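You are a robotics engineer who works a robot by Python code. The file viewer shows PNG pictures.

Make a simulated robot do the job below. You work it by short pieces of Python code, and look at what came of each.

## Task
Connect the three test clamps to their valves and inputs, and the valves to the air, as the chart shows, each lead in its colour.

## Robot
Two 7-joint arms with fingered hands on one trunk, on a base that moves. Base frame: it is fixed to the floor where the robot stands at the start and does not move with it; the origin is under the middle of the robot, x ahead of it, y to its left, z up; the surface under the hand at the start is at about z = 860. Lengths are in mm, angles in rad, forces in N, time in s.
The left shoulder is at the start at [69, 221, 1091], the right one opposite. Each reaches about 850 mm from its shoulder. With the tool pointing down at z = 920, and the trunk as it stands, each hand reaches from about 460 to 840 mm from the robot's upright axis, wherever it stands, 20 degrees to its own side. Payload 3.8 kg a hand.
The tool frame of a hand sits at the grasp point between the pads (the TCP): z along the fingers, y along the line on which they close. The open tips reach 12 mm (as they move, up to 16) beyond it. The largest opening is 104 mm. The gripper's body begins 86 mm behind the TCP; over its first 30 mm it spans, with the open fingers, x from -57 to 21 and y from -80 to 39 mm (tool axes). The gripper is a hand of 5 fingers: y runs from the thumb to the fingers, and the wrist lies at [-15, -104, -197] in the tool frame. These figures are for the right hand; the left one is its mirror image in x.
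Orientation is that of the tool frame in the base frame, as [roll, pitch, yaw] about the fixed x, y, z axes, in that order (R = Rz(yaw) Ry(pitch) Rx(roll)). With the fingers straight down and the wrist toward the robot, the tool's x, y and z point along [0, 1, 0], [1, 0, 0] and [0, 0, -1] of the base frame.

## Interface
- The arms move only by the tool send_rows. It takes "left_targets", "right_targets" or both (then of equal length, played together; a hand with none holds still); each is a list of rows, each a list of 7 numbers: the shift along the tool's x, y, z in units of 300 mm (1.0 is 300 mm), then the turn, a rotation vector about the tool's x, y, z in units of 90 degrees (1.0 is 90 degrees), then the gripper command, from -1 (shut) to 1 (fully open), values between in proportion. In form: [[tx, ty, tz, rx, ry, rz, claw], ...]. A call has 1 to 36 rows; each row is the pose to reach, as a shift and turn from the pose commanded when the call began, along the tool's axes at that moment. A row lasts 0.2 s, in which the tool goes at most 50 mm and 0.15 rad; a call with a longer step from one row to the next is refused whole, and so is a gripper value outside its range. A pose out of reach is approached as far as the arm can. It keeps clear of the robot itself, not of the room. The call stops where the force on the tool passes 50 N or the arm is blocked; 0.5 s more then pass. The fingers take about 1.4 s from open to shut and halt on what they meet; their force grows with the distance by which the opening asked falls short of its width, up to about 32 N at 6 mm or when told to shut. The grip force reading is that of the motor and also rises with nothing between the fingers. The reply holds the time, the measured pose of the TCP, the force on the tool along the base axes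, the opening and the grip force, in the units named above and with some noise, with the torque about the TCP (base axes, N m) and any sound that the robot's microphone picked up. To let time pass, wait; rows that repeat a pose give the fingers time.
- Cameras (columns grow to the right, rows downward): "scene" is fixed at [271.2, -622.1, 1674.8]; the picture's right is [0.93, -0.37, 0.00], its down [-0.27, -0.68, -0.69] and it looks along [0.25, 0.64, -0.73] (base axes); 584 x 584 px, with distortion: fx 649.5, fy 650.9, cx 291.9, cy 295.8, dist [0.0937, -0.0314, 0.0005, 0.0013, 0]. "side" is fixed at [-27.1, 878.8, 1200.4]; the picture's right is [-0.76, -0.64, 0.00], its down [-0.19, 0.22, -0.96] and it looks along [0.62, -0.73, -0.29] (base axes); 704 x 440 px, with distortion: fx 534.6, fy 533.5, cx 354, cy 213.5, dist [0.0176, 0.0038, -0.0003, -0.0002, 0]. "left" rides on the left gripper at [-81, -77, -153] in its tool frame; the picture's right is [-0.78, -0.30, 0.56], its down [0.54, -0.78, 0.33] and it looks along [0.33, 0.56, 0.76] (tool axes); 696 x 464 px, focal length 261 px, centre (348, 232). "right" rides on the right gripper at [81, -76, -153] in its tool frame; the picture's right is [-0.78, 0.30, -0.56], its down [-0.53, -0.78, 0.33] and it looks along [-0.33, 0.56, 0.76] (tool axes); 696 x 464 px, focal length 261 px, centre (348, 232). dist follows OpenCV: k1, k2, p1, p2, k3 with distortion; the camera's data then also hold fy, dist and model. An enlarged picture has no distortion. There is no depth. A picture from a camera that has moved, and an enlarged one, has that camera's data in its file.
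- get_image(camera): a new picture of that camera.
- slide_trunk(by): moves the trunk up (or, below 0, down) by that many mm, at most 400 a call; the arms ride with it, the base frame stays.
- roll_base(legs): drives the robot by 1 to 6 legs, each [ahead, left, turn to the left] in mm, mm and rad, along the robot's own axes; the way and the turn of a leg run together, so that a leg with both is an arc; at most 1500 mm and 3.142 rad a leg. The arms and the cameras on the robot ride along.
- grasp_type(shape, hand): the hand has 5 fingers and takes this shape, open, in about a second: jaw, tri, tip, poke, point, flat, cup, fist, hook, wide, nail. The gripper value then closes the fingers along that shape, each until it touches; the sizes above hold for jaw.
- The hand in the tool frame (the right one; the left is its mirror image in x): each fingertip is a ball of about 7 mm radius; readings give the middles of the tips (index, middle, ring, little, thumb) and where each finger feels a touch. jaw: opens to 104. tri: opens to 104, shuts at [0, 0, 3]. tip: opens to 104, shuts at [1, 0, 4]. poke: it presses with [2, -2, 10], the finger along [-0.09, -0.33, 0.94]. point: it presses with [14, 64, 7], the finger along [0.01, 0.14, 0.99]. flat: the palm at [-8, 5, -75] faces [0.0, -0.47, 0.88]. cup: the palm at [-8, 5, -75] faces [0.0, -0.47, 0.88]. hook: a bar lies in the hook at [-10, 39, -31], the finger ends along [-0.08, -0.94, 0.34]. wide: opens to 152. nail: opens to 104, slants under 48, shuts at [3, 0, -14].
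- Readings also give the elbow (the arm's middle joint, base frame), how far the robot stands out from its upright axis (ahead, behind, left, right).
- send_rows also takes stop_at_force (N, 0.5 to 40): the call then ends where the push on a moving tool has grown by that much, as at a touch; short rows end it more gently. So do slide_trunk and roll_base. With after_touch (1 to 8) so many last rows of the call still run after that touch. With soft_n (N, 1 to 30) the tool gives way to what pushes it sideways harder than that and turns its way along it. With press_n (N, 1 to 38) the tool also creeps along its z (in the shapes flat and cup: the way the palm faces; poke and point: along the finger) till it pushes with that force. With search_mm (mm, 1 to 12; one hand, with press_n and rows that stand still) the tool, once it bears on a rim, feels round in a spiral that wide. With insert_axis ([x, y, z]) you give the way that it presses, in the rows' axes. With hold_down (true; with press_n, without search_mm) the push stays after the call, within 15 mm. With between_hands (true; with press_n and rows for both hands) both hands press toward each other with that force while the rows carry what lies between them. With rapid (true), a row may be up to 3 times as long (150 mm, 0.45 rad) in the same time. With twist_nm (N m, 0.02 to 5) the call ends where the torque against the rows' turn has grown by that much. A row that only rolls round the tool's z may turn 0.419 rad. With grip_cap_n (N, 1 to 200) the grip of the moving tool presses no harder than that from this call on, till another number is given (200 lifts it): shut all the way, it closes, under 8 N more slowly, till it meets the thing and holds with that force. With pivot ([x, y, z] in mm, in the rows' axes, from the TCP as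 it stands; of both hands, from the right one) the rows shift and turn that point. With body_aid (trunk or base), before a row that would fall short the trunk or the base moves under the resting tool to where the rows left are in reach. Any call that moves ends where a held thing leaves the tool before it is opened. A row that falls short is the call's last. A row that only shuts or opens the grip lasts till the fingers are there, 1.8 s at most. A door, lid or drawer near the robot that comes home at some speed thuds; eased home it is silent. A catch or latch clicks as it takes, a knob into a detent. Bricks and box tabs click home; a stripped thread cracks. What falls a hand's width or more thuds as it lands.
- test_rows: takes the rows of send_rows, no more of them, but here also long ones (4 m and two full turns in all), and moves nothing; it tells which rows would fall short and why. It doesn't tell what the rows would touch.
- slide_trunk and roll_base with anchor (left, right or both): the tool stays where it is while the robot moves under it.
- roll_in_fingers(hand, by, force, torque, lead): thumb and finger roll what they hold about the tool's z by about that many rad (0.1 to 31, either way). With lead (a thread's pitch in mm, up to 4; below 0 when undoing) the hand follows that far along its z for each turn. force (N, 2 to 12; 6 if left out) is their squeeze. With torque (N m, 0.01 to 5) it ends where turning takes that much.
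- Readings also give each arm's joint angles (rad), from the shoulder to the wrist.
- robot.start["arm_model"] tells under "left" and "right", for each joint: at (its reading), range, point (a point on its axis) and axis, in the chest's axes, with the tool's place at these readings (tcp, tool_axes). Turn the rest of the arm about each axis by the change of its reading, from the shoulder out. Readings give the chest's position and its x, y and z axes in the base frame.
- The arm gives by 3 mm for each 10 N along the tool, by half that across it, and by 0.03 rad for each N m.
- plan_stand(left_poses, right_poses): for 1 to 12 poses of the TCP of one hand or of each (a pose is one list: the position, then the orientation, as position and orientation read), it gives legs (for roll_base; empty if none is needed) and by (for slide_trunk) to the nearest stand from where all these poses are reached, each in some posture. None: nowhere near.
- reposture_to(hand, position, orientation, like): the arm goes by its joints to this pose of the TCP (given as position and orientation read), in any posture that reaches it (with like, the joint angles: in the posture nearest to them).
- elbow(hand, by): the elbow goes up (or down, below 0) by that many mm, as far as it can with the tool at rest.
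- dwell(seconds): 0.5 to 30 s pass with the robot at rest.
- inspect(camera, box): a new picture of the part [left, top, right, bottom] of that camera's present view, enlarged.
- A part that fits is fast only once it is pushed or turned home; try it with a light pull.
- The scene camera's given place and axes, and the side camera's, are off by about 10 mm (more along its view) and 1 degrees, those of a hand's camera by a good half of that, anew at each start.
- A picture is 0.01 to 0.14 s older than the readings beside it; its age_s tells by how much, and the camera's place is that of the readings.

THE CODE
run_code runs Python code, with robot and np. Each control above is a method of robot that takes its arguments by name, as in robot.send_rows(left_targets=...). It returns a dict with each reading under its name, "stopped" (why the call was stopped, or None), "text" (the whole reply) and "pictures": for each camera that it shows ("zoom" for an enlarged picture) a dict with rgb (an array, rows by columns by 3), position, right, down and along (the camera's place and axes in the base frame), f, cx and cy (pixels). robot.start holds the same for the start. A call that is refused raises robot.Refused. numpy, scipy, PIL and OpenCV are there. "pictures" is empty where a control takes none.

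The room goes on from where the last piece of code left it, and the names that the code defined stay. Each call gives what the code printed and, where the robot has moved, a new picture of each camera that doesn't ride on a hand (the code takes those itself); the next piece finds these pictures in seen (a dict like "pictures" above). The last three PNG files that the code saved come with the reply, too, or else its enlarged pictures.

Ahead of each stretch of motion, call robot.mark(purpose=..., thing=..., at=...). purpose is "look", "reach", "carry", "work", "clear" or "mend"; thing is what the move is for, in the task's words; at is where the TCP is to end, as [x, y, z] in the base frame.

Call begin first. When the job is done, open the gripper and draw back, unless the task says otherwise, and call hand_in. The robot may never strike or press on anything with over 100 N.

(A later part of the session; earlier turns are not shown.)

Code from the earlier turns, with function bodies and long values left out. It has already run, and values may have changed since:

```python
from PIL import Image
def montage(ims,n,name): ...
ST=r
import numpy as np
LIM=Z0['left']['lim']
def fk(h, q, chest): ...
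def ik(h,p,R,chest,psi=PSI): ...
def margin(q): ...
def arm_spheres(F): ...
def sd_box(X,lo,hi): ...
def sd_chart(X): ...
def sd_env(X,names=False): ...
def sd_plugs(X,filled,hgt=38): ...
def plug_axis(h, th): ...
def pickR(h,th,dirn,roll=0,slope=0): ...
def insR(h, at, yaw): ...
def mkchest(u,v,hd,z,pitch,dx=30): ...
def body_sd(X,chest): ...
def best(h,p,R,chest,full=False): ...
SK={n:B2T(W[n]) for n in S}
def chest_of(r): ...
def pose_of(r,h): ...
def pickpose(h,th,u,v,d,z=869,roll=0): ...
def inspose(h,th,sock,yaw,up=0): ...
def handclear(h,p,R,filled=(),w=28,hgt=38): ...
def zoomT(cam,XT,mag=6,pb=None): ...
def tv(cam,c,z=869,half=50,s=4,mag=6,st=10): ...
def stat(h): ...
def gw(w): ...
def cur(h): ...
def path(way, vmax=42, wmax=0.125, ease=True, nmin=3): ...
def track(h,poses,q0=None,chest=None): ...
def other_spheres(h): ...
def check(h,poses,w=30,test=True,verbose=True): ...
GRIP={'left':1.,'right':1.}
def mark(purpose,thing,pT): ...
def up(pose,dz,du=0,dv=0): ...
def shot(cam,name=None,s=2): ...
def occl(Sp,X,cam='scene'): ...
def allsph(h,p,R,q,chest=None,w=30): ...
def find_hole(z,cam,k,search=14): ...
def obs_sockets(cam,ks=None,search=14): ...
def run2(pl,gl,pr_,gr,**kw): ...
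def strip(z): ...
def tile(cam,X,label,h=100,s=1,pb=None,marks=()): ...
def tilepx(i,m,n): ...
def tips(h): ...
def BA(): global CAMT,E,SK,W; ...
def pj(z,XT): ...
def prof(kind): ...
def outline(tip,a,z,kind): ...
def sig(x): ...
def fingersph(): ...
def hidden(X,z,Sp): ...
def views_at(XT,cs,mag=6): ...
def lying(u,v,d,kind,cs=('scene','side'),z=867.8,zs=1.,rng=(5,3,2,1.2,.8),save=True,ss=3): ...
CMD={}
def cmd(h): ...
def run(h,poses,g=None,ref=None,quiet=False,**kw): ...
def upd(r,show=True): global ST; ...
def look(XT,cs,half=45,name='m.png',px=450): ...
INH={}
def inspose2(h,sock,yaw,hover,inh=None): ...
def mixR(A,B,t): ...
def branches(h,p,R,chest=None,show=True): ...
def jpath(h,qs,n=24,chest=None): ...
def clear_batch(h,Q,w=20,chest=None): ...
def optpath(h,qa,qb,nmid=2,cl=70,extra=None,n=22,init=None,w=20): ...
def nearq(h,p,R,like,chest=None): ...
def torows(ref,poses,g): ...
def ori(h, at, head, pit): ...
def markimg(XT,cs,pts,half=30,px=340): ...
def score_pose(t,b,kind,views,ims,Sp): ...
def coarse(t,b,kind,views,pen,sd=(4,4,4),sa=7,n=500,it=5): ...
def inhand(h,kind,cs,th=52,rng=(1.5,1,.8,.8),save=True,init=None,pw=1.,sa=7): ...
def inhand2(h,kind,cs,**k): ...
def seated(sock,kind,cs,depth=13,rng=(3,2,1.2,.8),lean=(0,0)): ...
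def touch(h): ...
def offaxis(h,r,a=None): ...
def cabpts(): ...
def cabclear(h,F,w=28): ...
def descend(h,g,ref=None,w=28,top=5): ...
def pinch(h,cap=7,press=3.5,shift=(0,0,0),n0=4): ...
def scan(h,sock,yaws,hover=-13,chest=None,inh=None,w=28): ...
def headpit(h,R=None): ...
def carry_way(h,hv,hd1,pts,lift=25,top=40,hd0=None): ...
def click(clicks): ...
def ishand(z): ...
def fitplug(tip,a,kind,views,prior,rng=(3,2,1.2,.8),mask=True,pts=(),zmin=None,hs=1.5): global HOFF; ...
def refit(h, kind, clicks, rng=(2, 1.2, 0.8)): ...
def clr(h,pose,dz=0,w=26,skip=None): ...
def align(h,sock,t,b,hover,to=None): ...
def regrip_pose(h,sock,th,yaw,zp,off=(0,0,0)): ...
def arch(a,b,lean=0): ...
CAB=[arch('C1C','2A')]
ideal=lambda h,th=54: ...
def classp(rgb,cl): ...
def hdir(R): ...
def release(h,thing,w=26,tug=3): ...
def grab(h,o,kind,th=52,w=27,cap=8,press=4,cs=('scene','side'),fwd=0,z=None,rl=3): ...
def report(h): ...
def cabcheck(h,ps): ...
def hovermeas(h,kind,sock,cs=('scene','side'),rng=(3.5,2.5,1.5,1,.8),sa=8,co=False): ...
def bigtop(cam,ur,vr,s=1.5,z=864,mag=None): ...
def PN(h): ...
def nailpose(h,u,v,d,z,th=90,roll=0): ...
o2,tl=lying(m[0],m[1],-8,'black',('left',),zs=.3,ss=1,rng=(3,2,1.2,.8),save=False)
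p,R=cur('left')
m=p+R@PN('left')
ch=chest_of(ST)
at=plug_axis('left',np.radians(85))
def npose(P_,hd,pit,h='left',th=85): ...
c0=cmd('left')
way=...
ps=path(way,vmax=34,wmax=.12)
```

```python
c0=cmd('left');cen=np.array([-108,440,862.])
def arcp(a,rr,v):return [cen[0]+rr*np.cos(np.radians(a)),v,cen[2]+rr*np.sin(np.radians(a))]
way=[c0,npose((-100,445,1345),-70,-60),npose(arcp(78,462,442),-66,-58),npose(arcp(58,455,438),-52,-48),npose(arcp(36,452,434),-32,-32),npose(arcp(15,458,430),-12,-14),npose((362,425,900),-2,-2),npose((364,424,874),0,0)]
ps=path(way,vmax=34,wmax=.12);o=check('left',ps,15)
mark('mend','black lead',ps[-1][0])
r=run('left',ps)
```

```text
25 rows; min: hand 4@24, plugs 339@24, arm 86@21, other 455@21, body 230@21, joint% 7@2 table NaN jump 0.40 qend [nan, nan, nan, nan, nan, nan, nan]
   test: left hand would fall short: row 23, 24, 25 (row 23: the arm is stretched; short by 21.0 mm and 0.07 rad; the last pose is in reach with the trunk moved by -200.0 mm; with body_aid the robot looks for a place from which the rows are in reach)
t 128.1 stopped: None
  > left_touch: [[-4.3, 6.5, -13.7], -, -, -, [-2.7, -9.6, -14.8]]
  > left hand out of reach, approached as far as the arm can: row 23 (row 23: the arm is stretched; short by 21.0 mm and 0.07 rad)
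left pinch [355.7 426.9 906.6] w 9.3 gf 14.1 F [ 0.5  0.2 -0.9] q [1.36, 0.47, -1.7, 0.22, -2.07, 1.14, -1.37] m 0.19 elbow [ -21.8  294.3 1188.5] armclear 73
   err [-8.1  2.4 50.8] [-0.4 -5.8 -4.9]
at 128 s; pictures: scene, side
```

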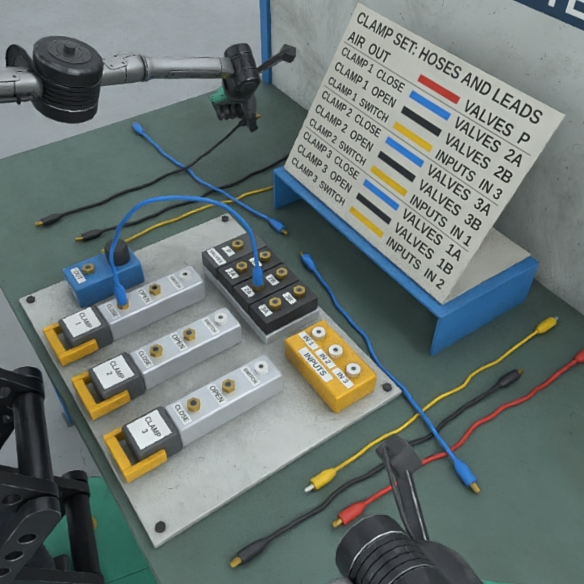

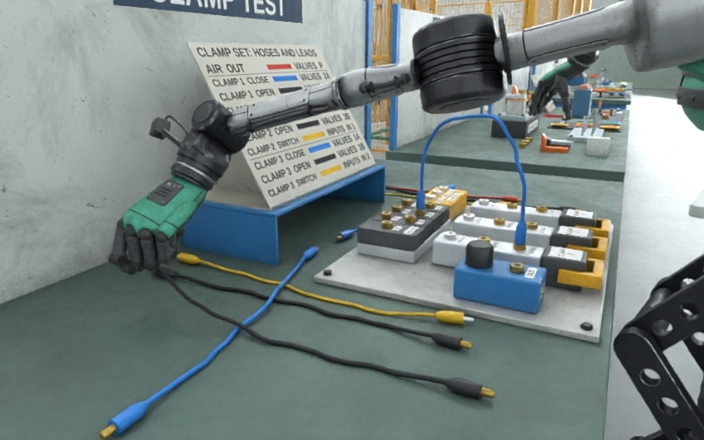

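```python
def ok_rows(h,poses):
    ps=poses if len(poses)<=36 else [poses[i] for i in np.linspace(0,len(poses)-1,36).round().astype(int)]
    t=robot.test_rows(**{h+'_targets':torows(cur(h),ps,[GRIP[h]]*len(ps))})['text'].split('\n')[0];return 'every row is in reach' in t,t
def go(h,poses,g=None,w=20,minclear=3,**kw):
    o=check(h,poses,w,test=False);okk,t=ok_rows(h,poses)
    if not okk or np.nanmin(o[:,2])<15 or np.nanmin(o[:,3])<15 or o[:,0].min()<minclear:raise RuntimeError('not run: '+t)
    return run(h,poses,g,**kw)
c0=cur('left');CMD['left']=c0
e=npose((333,416,869.5),-3,-3)
r=go('left',path([c0,up(e,16,3,1),e],vmax=18),minclear=-8)
r=run('left',[e]*2+[up(e,d) for d in(6,20,38,48)],g=gw(28))
r=upd(robot.grasp_type(shape='tip',hand='left'));GRIP['left']=1.
o,tl=lying(333,416,-3,'black',('scene','side','left'),rng=(5,3,2,1.2,.8),save=False);montage(tl,3,'m.png')
```

```text
6 rows; min: hand -0@5, plugs 309@5, arm 67@1, other 443@0, body 206@0, joint% 23@0 table NaN jump 0.05 qend [nan, nan, nan, nan, nan, nan, nan]
Traceback (most recent call last):
  File "code94", line 11, in <module>
    r=go('left',path([c0,up(e,16,3,1),e],vmax=18),minclear=-8)
  File "code94", line 7, in go
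    if not okk or np.nanmin(o[:,2])<15 or np.nanmin(o[:,3])<15 or o[:,0].min()<minclear:raise RuntimeError('not run: '+t)
                                                                                        ^^^^^^^^^^^^^^^^^^^^^^^^^^^^^^^^^
RuntimeError: not run: left hand would fall short: row 4, 5, 6 (row 4: the arm is stretched; short by 7.0 mm and 0.017 rad; the last pose is in reach with the trunk moved by -100.0 mm; with body_aid the robot looks for a place from which the rows are in reach)
at 128 s; pictures: scene, side
```

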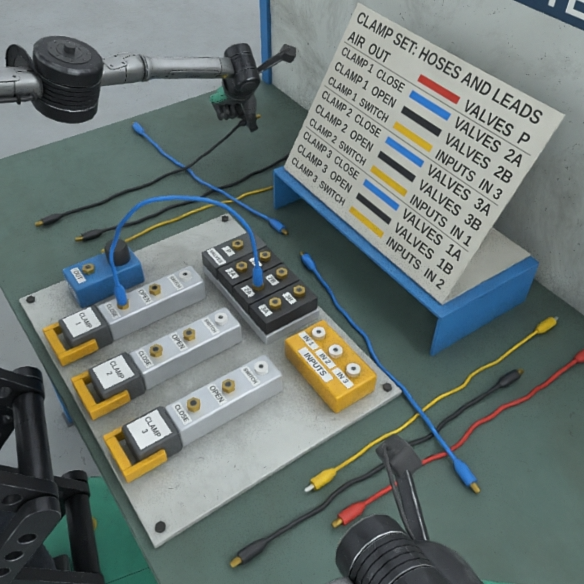

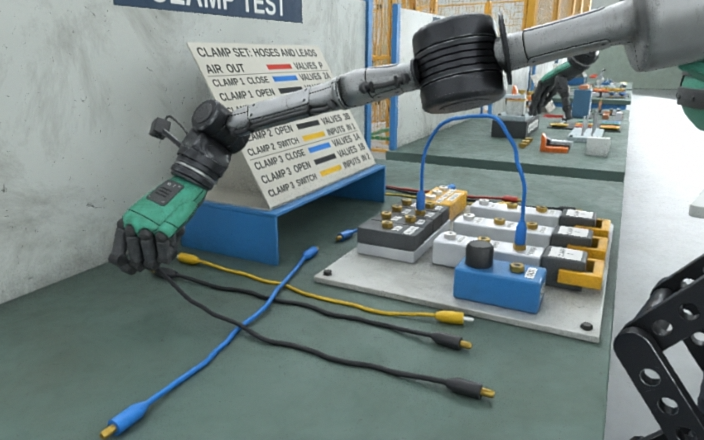

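```python
e=npose((322,416,869.5),10,-5)
r=go('left',path([c0,up(e,16,3,1),e],vmax=18),minclear=-8)
r=run('left',[e]*2+[up(e,d) for d in(6,20,38,48)],g=gw(28))
r=upd(robot.grasp_type(shape='tip',hand='left'));GRIP['left']=1.
o,tl=lying(322,416,8,'black',('scene','side','left'),rng=(5,3,2,1.2,.8),save=False);montage(tl,3,'m.png')
```

```text
6 rows; min: hand -0@5, plugs 304@5, arm 65@1, other 444@0, body 208@0, joint% 25@0 table NaN jump 0.09 qend [nan, nan, nan, nan, nan, nan, nan]
Traceback (most recent call last):
  File "code95", line 3, in <module>
    r=go('left',path([c0,up(e,16,3,1),e],vmax=18),minclear=-8)
  File "code94", line 7, in go
    if not okk or np.nanmin(o[:,2])<15 or np.nanmin(o[:,3])<15 or o[:,0].min()<minclear:raise RuntimeError('not run: '+t)
                                                                                        ^^^^^^^^^^^^^^^^^^^^^^^^^^^^^^^^^
RuntimeError: not run: left hand would fall short: row 4, 5, 6 (row 4: the arm is stretched; short by 16.0 mm and 0.087 rad; the last pose is in reach with the trunk moved by -150.0 mm; with body_aid the robot looks for a place from which the rows are in reach)
at 128 s; pictures: scene, side
```

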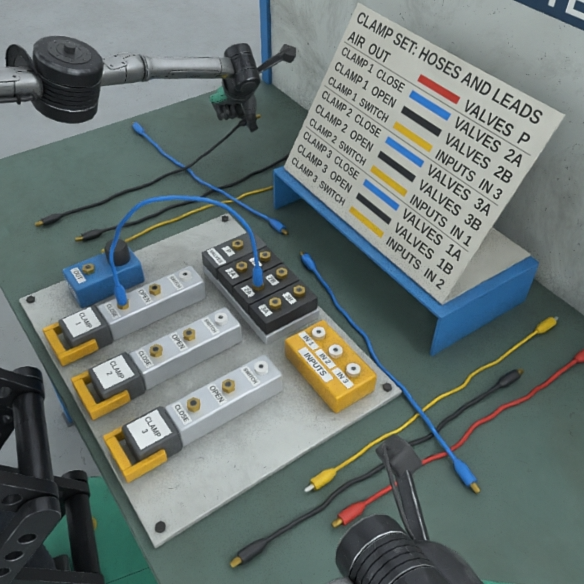

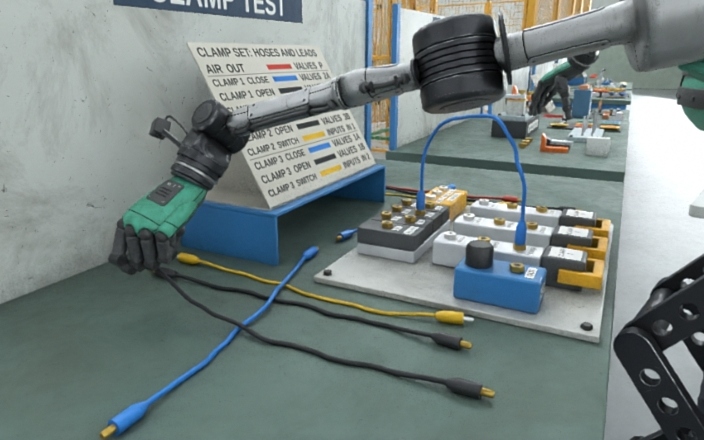

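```python
e=npose((334,416,869.5),-16,-5)
r=go('left',path([c0,up(e,16,3,1),e],vmax=18),minclear=-8)
r=run('left',[e]*2+[up(e,d) for d in(6,20,38,48)],g=gw(28))
r=upd(robot.grasp_type(shape='tip',hand='left'));GRIP['left']=1.
o,tl=lying(334,416,-14,'black',('scene','side','left'),rng=(5,3,2,1.2,.8),save=False);montage(tl,3,'m.png')
```

```text
6 rows; min: hand -0@5, plugs 310@5, arm 74@0, other 448@0, body 215@0, joint% 34@0 table  jump 0.17 qend [1.27, 0.7, -1.68, 0.66, -2.21, 1.06, -1.26]
t 129.7 stopped: None
  > left_touch: [[-3.8, 7.8, -12.9], -, -, -, [-3.2, -8.9, -14.9]]
left pinch [335.7 415.6 852.3] w 9.3 gf 13.8 F [-0.5 -0.4 -0.3] q [1.31, 0.7, -1.78, 0.67, -2.14, 1.05, -1.24] m 0.64 elbow [ -39.8  359.9 1179.3] armclear 75
   err [ 0.6 -0.6  1.1] [-0.1  0.2  0.2]
t 132.2 stopped: None
left pinch [337.1 415.7 899.8] w 27.5 gf 0.1 F [ 0.3  0.  -0.2] q [1.4, 0.79, -1.77, 0.83, -2.15, 1.15, -1.24] m 0.71 elbow [ -45.7  381.9 1207.8] armclear 95
   err [ 2.  -0.5  0.6] [-0.1  0.1  0.3]
t 133.1 stopped: None
plug pinch u,v,dir,z,slope [336.  412.5 -17.1 867.6  -0.2] edges [19, 19, 36] sd [0.2 0.2 0.1 0.3 0.2]
at 133 s; pictures: scene, side, m.png
```

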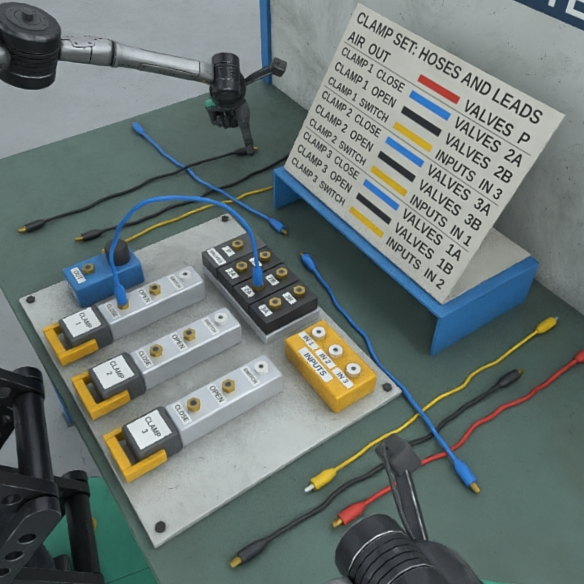

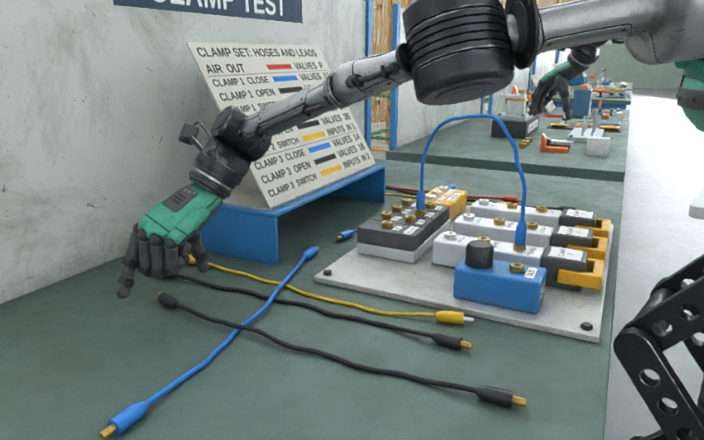

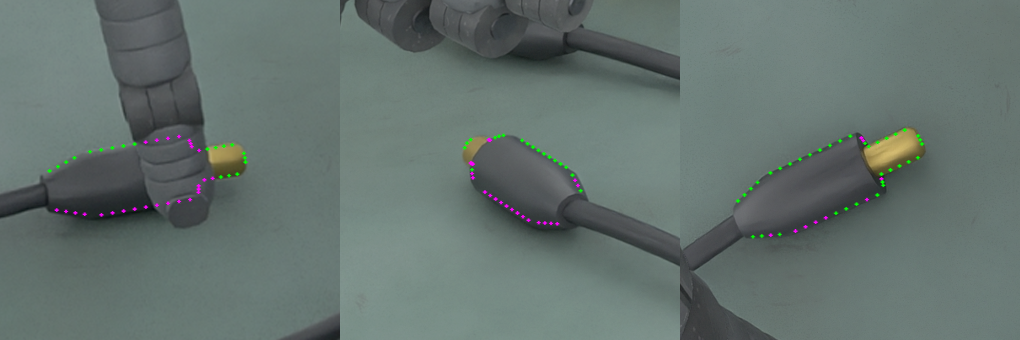

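```python
scan('left','C1O',range(-170,-110,10),inh=ideal('left',52))
g=pickpose('left',52,o[0],o[1],o[2],867.7,-1.5);mark('reach','black lead',g[0])
c0=cmd('left');ps=path([c0,(g[0]+[0,0,32],mixR(c0[1],g[1],.7)),up(g,18)],vmax=20,wmax=.12)
r=go('left',ps,g=np.maximum(gw(26),np.linspace(.6,-1.5,len(ps))))
oh=lying(o[0],o[1],o[2],'black',('left',),zs=.2,ss=.5,rng=(3,2,1.2,.8))
```

```text
-170 env 26 cl0 plugs 42 cab -16 [+1 0.15 [1.7, 0.3, -2.4, 1.3, -0.7, 1.9, -0.8]] [-1 0.15 [1.7, 0.3, -2.4, 1.3, 2.4, -1.9, 2.4]]
-160 env 27 cl0 plugs 38 cab 9 [+1 0.17 [1.7, 0.4, -2.3, 1.3, -0.7, 1.8, -0.6]] [-1 0.17 [1.7, 0.4, -2.3, 1.3, 2.5, -1.8, 2.5]]
-150 env 25 knob plugs 34 cab 34 [+1 0.22 [1.7, 0.5, -2.3, 1.3, -0.6, 1.8, -0.5]] [-1 0.22 [1.7, 0.5, -2.3, 1.3, 2.5, -1.8, 2.6]]
-140 env 23 knob plugs 30 cab 38 [+1 0.28 [1.7, 0.6, -2.2, 1.4, -0.6, 1.7, -0.4]] [-1 0.27 [1.7, 0.6, -2.2, 1.4, 2.5, -1.7, 2.7]]
-130 env 22 knob plugs 26 cab 35 [+1 0.36 [1.6, 0.7, -2.2, 1.5, -0.6, 1.6, -0.3]] [-1 0.21 [1.7, 0.6, -2.3, 1.5, 2.7, -1.6, 2.8]]
-120 env 22 knob plugs 23 cab 31 [+1 0.45 [1.6, 0.8, -2.1, 1.5, -0.6, 1.5, -0.2]] [-1 0.14 [1.8, 0.7, -2.4, 1.5, 2.7, -1.5, 2.8]]
7 rows; min: hand 26@6, plugs 311@6, arm 102@0, other 467@0, body 256@0, joint% 24@6 table  jump 0.14 qend [1.32, 1.07, -1.83, 1.25, -2.62, 0.83, -0.51]
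t 135.0 stopped: None
left pinch [335.9 411.5 885.2] w 26.2 gf 0.1 F [ 0.1 -0.4 -0.6] q [1.29, 1.07, -1.78, 1.25, -2.62, 0.84, -0.53] m 0.24 elbow [ -92.9  448.5 1198.3] armclear 116
   err [-0.1 -1.  -0.5] [-0.1  0.3  0.1]
plug pinch u,v,dir,z,slope [335.2 412.5 -17.6 867.8   0. ] edges [28] sd [0.2 0.1 0.2 0.3 0.2]
at 135 s; pictures: scene, side, m.png
```

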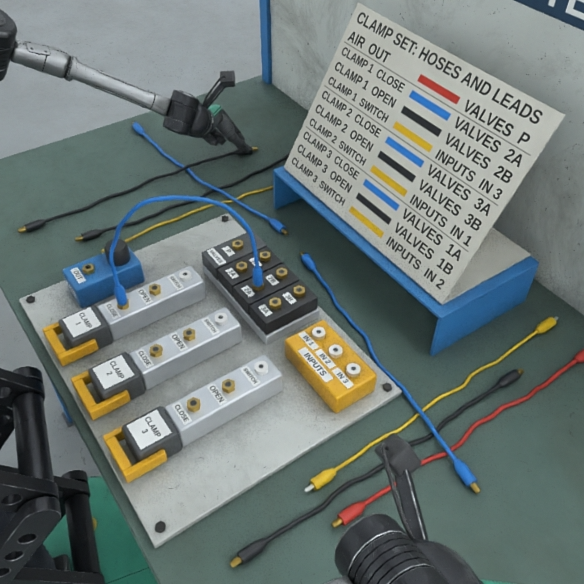

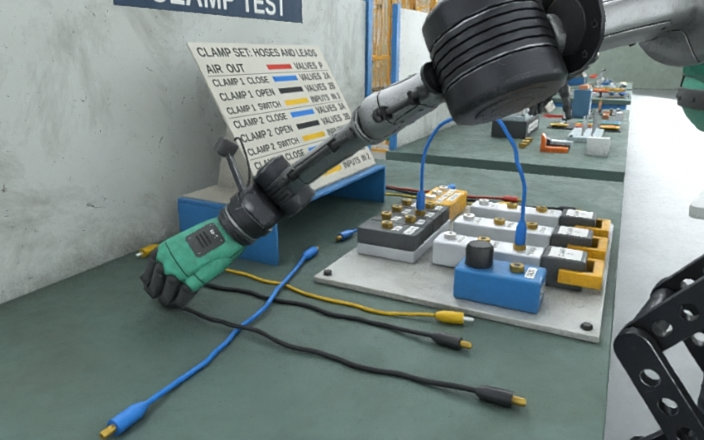

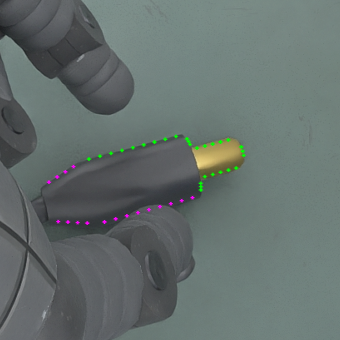

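```python
r=grab('left',oh,'black',w=24,cap=13,press=11,fwd=-2,rl=1.5)
p,R=cur('left');f=np.array(ST['left_fingertips']);print('tip heights',(p+R@f[0])[2],(p+R@f[4])[2])
```

```text
t 136.0 stopped: None
left pinch [333.3 412.9 871.7] w 24.4 gf 0.0 F [ 0.  -0.3  0.8] q [1.26, 1.05, -1.78, 1.22, -2.65, 0.81, -0.51] m 0.22 elbow [ -93.4  448.6 1193.2] armclear 101
   err [-0.3 -1.7  0.5] [-0.1  0.3  0.2]
t 138.0 stopped: None
  > left_mean force: [-0.41, 2.0, 9.07]
  > left_touch: [[0.5, 10.3, 5.9], -, -, -, [0.3, -8.5, 4.1]]
  > right_mean force: [-0.2, 0.08, -0.02]
left pinch [333.7 415.4 868.7] w 13.4 gf 12.7 F [-1.3  1.9  8.3] q [1.25, 1.04, -1.78, 1.2, -2.66, 0.8, -0.49] m 0.20 elbow [ -92.3  444.1 1187.7] armclear 96
   err [-0.   0.8 -2.5] [ 0.1 -0.3  0.5]
tips [-2.7 13.1  3.5] [ -1.4 -11.8   2.6]
in hand: theta 50.5 skew -1.2 pinch from tip 30.1 lateral -2.0 outward 0.3
edges [21, 0, 24] [array([-0.6,  0.6,  0.7])]
tip heights 870.3272982695258 870.7891959747496
at 138 s; pictures: scene, side, m.png
```

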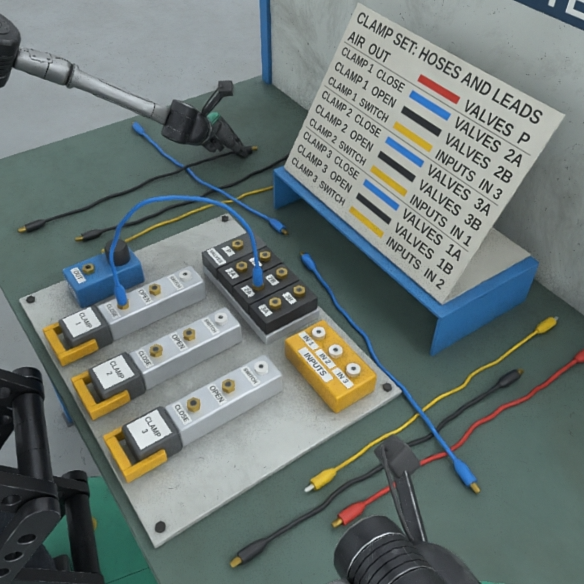

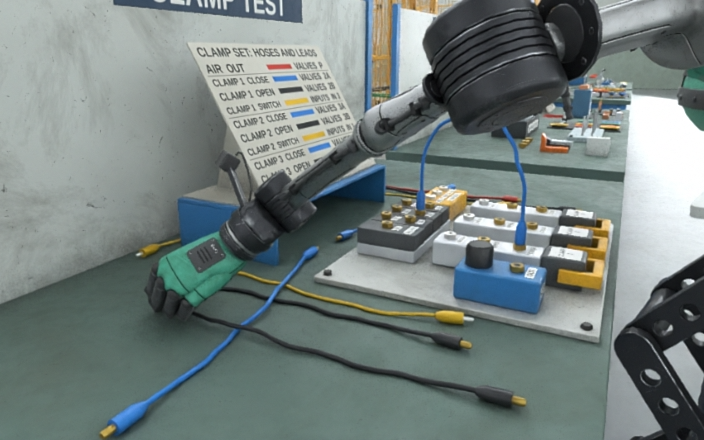

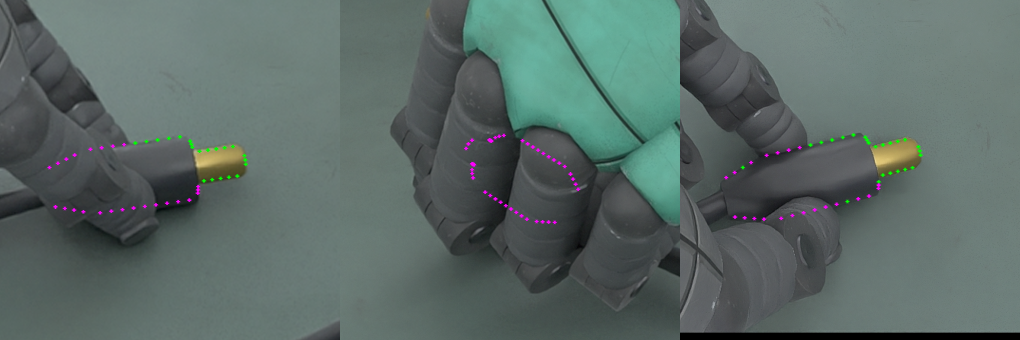

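```python
import inspect as _i
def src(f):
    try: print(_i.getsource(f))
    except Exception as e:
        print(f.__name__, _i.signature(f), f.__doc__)
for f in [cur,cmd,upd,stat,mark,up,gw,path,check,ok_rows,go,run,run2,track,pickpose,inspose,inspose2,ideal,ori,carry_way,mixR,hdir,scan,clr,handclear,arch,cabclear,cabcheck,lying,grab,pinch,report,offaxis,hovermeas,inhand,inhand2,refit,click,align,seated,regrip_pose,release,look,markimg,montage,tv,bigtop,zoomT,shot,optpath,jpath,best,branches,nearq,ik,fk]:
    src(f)
print(INH); print(cur('left')); print(CMD, GRIP)
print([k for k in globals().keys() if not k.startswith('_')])
```

```text
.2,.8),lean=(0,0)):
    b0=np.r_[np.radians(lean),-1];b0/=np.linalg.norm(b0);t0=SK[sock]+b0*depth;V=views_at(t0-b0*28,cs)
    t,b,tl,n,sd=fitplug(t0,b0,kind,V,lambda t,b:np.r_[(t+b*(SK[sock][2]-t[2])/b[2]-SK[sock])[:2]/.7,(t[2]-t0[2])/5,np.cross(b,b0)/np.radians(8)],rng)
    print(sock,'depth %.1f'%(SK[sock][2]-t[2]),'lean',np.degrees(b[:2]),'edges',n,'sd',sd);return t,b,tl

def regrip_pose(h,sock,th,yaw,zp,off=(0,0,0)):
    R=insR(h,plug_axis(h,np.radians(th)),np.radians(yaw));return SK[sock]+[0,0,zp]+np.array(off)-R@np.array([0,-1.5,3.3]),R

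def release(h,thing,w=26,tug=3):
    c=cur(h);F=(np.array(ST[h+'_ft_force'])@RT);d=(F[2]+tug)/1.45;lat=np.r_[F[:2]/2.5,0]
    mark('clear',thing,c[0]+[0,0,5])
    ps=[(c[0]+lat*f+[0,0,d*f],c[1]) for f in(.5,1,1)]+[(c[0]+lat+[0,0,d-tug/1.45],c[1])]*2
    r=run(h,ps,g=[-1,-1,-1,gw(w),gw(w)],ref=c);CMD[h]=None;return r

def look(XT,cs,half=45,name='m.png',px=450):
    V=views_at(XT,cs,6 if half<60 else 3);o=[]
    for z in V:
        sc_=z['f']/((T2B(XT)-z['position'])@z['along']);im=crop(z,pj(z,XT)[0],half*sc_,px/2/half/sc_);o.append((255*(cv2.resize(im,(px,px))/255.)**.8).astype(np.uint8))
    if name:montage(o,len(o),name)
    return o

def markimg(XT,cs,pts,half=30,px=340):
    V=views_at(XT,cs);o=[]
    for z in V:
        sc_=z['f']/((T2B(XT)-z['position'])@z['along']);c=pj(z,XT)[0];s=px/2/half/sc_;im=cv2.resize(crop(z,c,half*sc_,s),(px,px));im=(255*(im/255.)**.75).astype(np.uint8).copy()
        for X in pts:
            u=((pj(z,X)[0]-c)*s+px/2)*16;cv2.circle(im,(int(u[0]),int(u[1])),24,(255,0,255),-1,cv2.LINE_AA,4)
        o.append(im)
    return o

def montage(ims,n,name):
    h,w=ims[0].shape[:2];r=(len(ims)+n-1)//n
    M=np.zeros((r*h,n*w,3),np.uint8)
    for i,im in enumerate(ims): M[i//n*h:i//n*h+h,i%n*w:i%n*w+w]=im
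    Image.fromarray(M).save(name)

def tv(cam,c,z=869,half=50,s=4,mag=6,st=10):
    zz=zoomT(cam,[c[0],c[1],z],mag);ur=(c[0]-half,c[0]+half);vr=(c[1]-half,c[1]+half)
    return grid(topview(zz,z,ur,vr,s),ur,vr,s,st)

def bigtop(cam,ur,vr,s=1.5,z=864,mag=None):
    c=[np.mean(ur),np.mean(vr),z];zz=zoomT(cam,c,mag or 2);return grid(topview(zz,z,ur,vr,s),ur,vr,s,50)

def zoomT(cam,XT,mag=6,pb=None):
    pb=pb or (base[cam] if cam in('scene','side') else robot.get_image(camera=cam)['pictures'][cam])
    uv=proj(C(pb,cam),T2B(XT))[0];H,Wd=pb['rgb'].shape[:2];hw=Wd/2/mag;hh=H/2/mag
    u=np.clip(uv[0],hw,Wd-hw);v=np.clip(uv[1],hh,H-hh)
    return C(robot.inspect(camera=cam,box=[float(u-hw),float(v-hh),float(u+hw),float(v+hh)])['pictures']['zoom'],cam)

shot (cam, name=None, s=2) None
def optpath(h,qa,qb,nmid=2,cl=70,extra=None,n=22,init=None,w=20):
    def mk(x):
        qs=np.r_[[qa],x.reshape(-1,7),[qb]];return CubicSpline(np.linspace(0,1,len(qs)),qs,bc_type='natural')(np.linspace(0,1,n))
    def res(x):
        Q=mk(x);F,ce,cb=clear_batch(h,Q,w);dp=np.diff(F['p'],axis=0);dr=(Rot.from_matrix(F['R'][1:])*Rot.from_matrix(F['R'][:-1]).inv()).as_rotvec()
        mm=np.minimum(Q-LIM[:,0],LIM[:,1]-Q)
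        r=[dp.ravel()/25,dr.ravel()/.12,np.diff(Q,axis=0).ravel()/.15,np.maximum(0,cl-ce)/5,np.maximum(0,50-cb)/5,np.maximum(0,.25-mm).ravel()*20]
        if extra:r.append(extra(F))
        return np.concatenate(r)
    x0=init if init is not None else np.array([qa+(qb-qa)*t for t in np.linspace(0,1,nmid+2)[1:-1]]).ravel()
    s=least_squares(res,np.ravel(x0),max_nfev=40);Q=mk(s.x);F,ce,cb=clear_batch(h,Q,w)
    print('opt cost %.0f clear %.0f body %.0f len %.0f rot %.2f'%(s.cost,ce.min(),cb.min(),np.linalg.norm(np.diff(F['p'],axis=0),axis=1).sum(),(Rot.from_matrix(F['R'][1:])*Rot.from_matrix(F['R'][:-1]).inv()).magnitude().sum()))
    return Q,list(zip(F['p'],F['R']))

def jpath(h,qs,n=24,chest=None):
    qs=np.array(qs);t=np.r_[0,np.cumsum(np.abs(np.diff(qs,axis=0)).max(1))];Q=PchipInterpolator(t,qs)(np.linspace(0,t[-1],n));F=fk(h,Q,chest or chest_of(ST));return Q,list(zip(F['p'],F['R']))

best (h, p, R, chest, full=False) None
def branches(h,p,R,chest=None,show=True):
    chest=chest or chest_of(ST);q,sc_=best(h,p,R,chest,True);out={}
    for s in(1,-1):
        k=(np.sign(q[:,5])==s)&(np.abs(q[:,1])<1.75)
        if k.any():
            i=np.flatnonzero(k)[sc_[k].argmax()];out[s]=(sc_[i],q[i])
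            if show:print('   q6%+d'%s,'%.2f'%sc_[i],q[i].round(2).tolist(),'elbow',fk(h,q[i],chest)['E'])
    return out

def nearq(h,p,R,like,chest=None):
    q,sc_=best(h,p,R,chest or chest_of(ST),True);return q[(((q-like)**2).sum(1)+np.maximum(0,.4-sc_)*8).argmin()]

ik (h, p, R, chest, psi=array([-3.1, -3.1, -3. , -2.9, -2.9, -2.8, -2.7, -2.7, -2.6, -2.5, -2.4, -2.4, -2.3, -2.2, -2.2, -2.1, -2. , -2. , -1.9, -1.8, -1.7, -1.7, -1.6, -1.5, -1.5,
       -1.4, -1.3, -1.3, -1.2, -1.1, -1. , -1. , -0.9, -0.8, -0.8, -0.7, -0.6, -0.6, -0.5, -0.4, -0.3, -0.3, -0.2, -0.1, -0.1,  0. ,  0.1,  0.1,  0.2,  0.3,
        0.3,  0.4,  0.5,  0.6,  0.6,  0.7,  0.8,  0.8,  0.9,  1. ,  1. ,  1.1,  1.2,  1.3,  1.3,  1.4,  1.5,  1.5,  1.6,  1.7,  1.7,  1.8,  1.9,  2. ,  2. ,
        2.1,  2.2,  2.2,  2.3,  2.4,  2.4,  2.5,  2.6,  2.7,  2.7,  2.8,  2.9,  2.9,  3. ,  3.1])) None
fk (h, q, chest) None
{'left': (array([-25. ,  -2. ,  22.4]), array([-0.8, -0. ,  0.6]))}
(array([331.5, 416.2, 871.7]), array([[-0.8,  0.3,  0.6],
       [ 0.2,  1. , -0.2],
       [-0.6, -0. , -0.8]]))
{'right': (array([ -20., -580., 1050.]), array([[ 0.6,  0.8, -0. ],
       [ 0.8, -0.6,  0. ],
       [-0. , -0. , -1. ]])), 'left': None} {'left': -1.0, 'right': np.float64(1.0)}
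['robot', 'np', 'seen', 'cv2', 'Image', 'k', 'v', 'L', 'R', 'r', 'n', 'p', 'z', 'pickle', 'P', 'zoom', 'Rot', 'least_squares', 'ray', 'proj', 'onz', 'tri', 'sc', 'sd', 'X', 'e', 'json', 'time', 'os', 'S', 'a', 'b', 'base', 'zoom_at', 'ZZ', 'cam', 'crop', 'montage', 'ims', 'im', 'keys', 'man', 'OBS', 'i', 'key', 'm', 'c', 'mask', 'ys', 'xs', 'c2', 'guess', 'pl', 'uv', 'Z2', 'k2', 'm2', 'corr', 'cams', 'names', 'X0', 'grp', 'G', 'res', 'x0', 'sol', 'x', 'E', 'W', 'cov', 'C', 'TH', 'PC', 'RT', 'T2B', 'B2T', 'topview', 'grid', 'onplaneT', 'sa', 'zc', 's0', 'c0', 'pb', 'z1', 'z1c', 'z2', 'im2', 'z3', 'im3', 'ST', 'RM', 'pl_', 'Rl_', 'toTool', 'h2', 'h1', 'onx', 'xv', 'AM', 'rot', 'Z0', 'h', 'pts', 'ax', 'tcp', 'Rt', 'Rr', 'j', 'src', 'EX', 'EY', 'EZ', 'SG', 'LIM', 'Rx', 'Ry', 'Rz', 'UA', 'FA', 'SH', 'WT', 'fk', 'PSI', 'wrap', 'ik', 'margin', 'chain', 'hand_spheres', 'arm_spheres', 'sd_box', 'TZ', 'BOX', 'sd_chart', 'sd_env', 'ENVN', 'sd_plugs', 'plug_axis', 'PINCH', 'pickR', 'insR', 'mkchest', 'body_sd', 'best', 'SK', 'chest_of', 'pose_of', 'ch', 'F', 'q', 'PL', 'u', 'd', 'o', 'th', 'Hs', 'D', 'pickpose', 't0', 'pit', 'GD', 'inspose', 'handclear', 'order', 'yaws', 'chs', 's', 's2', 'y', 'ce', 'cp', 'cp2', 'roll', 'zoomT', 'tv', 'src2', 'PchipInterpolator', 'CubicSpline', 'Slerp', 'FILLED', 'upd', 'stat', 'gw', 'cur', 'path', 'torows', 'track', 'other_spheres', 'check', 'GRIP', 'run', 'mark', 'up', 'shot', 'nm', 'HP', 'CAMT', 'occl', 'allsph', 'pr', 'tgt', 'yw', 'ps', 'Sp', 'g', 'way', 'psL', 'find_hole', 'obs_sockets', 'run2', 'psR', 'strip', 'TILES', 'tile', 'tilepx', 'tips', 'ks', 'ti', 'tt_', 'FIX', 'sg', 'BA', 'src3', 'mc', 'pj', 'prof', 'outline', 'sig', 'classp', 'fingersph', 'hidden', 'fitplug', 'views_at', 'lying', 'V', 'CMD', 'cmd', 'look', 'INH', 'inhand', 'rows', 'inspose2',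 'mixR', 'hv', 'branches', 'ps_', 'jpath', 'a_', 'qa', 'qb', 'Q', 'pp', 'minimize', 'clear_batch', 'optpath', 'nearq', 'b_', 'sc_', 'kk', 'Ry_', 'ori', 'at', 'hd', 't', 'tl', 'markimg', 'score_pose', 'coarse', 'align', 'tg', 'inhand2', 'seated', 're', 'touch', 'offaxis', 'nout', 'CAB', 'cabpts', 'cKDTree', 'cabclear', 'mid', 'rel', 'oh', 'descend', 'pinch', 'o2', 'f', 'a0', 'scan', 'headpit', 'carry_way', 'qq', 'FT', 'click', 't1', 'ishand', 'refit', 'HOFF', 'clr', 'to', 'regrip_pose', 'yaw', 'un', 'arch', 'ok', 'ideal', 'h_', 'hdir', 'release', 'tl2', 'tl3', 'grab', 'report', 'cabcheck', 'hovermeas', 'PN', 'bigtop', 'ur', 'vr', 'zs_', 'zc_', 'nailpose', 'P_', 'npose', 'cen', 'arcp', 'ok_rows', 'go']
at 138 s; pictures: none, as the robot has not moved
```

```python
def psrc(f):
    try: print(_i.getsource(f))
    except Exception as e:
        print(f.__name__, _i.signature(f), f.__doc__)
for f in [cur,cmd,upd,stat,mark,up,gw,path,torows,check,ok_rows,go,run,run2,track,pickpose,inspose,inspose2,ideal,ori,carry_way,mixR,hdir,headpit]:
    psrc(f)
```

```text
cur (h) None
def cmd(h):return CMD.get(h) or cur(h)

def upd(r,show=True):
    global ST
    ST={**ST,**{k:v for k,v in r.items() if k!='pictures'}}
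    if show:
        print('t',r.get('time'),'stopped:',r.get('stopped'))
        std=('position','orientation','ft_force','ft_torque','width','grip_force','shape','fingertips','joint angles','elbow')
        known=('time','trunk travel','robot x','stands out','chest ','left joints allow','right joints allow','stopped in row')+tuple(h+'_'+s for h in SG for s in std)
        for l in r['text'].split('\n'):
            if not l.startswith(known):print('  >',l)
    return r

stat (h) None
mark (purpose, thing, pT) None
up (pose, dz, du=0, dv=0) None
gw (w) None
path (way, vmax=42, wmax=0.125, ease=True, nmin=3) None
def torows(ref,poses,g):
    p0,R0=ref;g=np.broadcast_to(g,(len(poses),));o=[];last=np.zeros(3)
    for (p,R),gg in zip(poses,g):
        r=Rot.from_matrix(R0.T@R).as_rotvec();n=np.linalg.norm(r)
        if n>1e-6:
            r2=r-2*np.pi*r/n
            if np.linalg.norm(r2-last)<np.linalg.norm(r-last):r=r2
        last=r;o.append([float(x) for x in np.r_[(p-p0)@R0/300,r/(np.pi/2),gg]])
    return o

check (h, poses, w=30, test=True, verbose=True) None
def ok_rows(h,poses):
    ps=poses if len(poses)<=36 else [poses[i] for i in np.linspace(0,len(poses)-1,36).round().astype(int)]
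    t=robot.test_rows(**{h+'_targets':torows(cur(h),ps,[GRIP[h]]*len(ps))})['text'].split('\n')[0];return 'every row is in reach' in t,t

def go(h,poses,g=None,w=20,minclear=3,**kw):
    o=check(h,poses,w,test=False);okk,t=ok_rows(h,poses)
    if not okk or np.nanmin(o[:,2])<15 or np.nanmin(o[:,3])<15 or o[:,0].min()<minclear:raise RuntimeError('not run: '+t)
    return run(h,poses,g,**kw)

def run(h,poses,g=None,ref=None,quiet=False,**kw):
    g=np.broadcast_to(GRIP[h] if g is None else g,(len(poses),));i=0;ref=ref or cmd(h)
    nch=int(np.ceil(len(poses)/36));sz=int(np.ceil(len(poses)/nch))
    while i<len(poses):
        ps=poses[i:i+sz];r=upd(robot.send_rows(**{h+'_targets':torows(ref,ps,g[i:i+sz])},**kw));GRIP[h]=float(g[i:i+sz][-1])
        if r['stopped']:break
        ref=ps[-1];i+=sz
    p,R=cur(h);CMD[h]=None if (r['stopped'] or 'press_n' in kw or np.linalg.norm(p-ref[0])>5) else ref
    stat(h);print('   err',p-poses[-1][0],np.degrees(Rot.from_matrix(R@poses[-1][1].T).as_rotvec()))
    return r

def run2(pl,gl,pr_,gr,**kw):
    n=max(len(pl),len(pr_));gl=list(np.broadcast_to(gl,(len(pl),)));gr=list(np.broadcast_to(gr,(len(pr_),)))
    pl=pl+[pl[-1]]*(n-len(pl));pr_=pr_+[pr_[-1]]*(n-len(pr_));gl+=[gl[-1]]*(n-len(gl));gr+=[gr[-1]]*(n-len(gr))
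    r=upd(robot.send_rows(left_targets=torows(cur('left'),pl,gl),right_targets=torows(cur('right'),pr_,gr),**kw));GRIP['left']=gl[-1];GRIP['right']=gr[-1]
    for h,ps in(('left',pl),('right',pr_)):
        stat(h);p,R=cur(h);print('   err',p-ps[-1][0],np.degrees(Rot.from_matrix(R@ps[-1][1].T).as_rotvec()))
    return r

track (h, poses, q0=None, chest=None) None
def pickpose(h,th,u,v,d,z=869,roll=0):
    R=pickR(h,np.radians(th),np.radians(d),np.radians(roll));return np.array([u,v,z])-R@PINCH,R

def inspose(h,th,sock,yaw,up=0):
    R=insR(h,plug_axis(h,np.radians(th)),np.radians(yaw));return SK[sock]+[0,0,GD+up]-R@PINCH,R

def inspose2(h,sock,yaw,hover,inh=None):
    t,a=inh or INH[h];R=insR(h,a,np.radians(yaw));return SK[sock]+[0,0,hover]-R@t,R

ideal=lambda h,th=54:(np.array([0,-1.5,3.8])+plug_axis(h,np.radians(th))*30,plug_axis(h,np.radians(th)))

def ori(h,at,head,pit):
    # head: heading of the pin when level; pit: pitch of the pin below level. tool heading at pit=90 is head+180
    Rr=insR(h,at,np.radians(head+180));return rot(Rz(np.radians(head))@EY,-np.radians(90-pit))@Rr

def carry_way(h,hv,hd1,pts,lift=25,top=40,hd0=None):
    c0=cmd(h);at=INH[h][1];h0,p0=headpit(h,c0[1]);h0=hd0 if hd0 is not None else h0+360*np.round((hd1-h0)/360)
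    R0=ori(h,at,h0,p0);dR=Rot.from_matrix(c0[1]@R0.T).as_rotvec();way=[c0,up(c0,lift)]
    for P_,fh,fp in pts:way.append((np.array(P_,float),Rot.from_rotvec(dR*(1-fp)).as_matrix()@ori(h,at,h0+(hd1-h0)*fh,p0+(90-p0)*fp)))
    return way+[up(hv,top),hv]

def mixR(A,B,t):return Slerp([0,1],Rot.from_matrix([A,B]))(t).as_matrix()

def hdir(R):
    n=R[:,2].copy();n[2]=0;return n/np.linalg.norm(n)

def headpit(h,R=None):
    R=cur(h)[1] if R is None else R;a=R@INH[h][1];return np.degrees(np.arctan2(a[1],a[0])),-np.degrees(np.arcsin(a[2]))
at 138 s; pictures: none, as the robot has not moved
```

```python
h='left';print(headpit(h),SK['C1O'],CAB.keys() if hasattr(CAB,'keys') else len(CAB));stat(h)
scan(h,'C1O',[-120,-130,-140,-150,-160])
hv=inspose2(h,'C1O',-145,12)
way=carry_way(h,hv,35,[((290,395,950),.1,.15),((160,325,995),.45,.55),((20,205,1020),.85,.92)],lift=25,top=35)
ps=path(way,vmax=38,wmax=.11);print(len(ps));o=check(h,ps,20);cabcheck(h,ps);print(ok_rows(h,ps))
Image.fromarray(seen['scene']['rgb']).resize((1168,1168)).save('s.png')
```

```text
(np.float64(-18.345771543733495), np.float64(1.2793632958975112)) [-23.3  96.4 919.7] 1
left pinch [333.7 415.4 868.7] w 13.4 gf 12.7 F [-1.3  1.9  8.3] q [1.25, 1.04, -1.78, 1.2, -2.66, 0.8, -0.49] m 0.20 elbow [ -92.3  444.1 1187.7] armclear 96
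-120 env 26 knob plugs 22 cab 28 [+1 0.45 [1.6, 0.8, -2.1, 1.5, -0.6, 1.5, -0.1]] [-1 0.12 [1.8, 0.7, -2.4, 1.5, 2.7, -1.5, 2.9]]
-130 env 25 knob plugs 25 cab 32 [+1 0.37 [1.6, 0.7, -2.2, 1.5, -0.6, 1.6, -0.3]] [-1 0.19 [1.7, 0.6, -2.3, 1.5, 2.7, -1.6, 2.8]]
-140 env 26 knob plugs 28 cab 36 [+1 0.29 [1.7, 0.6, -2.2, 1.4, -0.6, 1.7, -0.4]] [-1 0.26 [1.7, 0.5, -2.3, 1.4, 2.6, -1.7, 2.7]]
-150 env 27 knob plugs 32 cab 31 [+1 0.22 [1.7, 0.5, -2.3, 1.3, -0.6, 1.8, -0.5]] [-1 0.22 [1.7, 0.5, -2.3, 1.3, 2.5, -1.8, 2.7]]
-160 env 29 cl0 plugs 36 cab 6 [+1 0.18 [1.7, 0.4, -2.3, 1.3, -0.7, 1.8, -0.6]] [-1 0.18 [1.7, 0.4, -2.3, 1.3, 2.5, -1.8, 2.5]]
22
22 rows; min: hand 20@0, plugs 31@21, arm 107@0, other 448@21, body 199@19, joint% 2@12 table  jump 0.19 qend [1.75, 0.53, -2.26, 1.42, -0.59, 1.78, -0.4]
   test: every row is in reach
   cable clear min 27@19
(True, 'every row is in reach')
at 138 s; pictures: scene, side, s.png
```

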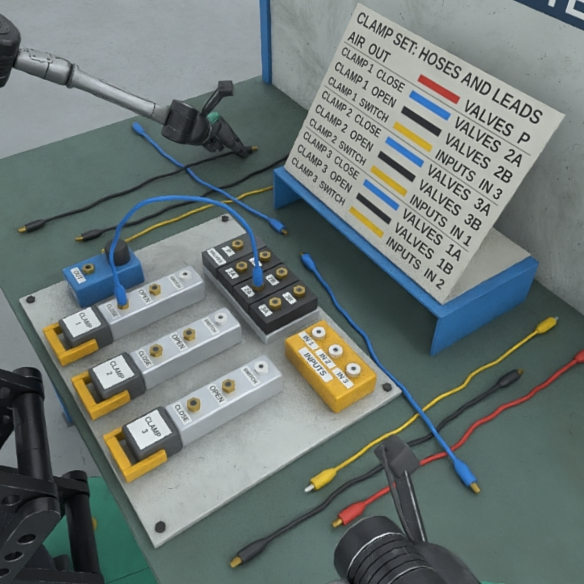

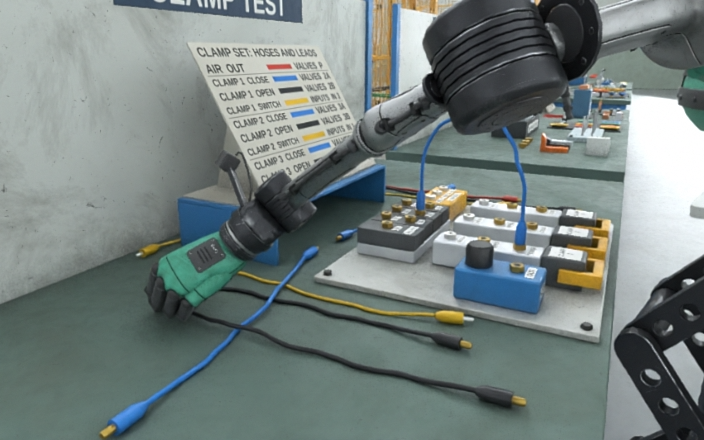

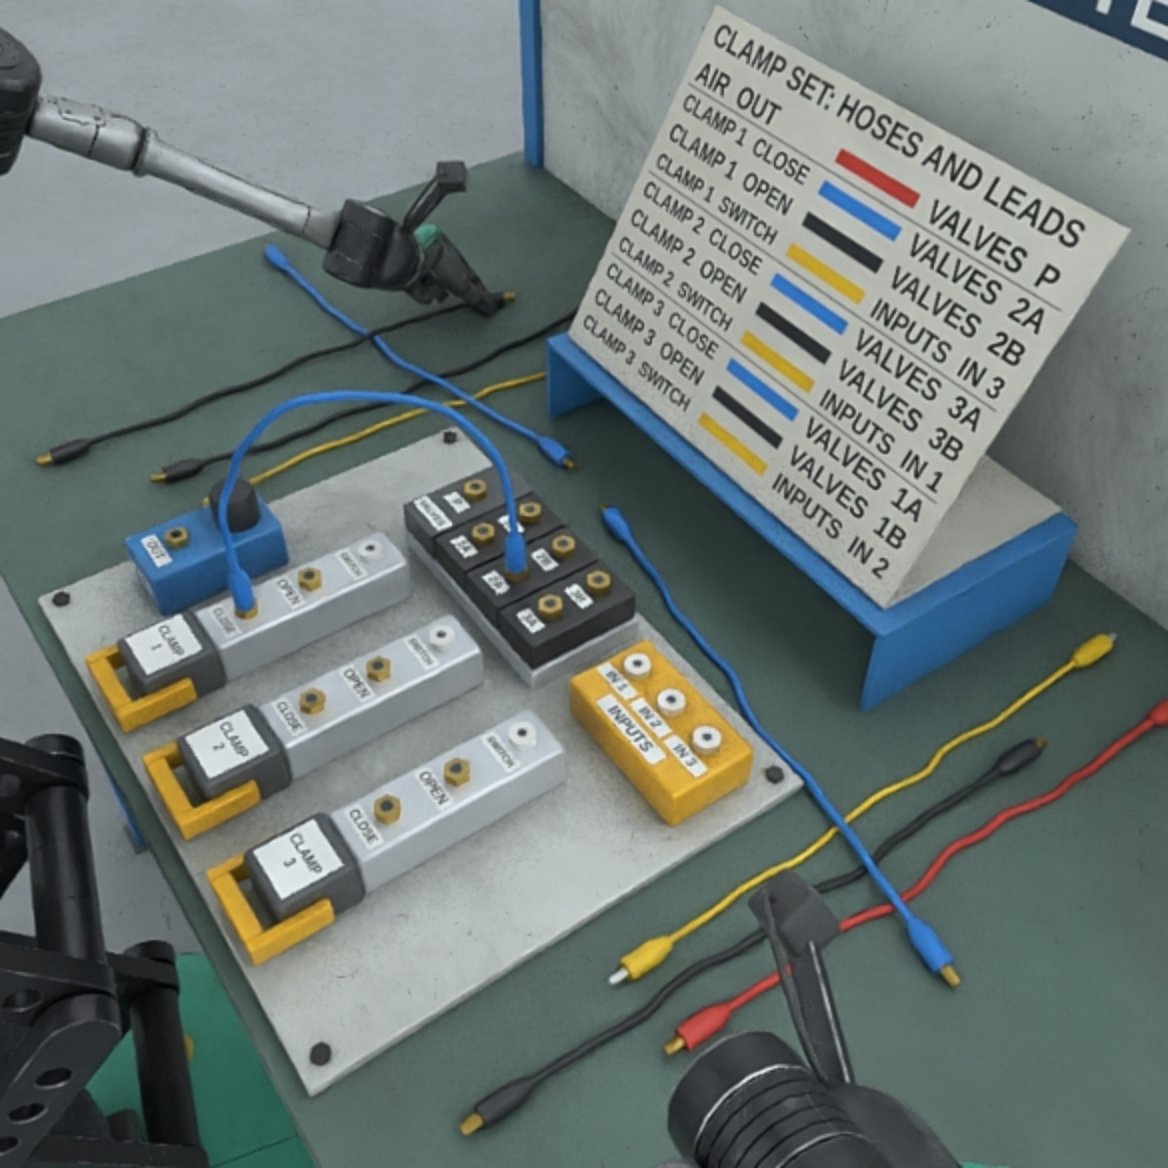

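```python
np.set_printoptions(precision=2,suppress=True,linewidth=160)
print(LIM.T)
Q=track(h,ps);Q=Q[0] if isinstance(Q,tuple) else Q
print(np.array(Q)[::2])
for pts in ([((290,395,950),.1,.2),((160,325,995),.5,.6),((20,205,1020),.9,.95)],[((290,395,950),.25,.15),((160,325,995),.7,.5),((20,205,1020),1,.92)],[((290,395,950),.0,.2),((160,325,995),.3,.65),((20,205,1020),.8,.97)]):
    hv=inspose2(h,'C1O',-138,12);way=carry_way(h,hv,42,pts,lift=25,top=35);p2=path(way,vmax=38,wmax=.11);check(h,p2,20,test=False)
```

```text
[[-1.15 -0.4  -2.57  0.03 -2.86 -2.01 -3.  ]
 [ 2.97  2.57  2.57  2.51  2.86  2.01  3.  ]]
[[ 1.29  1.06 -1.81  1.23 -2.64  0.81 -0.5 ]
 [ 1.42  1.13 -1.77  1.4  -2.46  1.08 -0.72]
 [ 1.49  1.12 -1.73  1.49 -2.3   1.4  -0.82]
 [ 1.53  1.07 -1.71  1.5  -2.15  1.65 -0.85]
 [ 1.62  1.   -1.78  1.47 -1.96  1.84 -0.83]
 [ 1.71  0.92 -1.89  1.45 -1.72  1.97 -0.77]
 [ 1.85  0.86 -2.1   1.46 -1.38  1.99 -0.67]
 [ 1.95  0.78 -2.27  1.48 -1.05  1.97 -0.6 ]
 [ 1.92  0.72 -2.28  1.49 -0.8   1.96 -0.5 ]
 [ 1.86  0.62 -2.24  1.5  -0.64  1.87 -0.37]
 [ 1.77  0.54 -2.26  1.43 -0.58  1.78 -0.39]]
23 rows; min: hand 20@0, plugs 29@22, arm 107@0, other 453@22, body 195@20, joint% 2@14 table  jump 0.17 qend [1.74, 0.61, -2.24, 1.46, -0.56, 1.72, -0.32]
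23 rows; min: hand 20@0, plugs 29@22, arm 107@0, other 453@22, body 195@20, joint% 1@13 table  jump 0.17 qend [1.74, 0.61, -2.24, 1.46, -0.56, 1.72, -0.32]
24 rows; min: hand 19@0, plugs 29@23, arm 106@0, other 453@23, body 195@21, joint% 1@15 table  jump 0.16 qend [1.74, 0.61, -2.24, 1.46, -0.56, 1.72, -0.32]
at 138 s; pictures: none, as the robot has not moved
```

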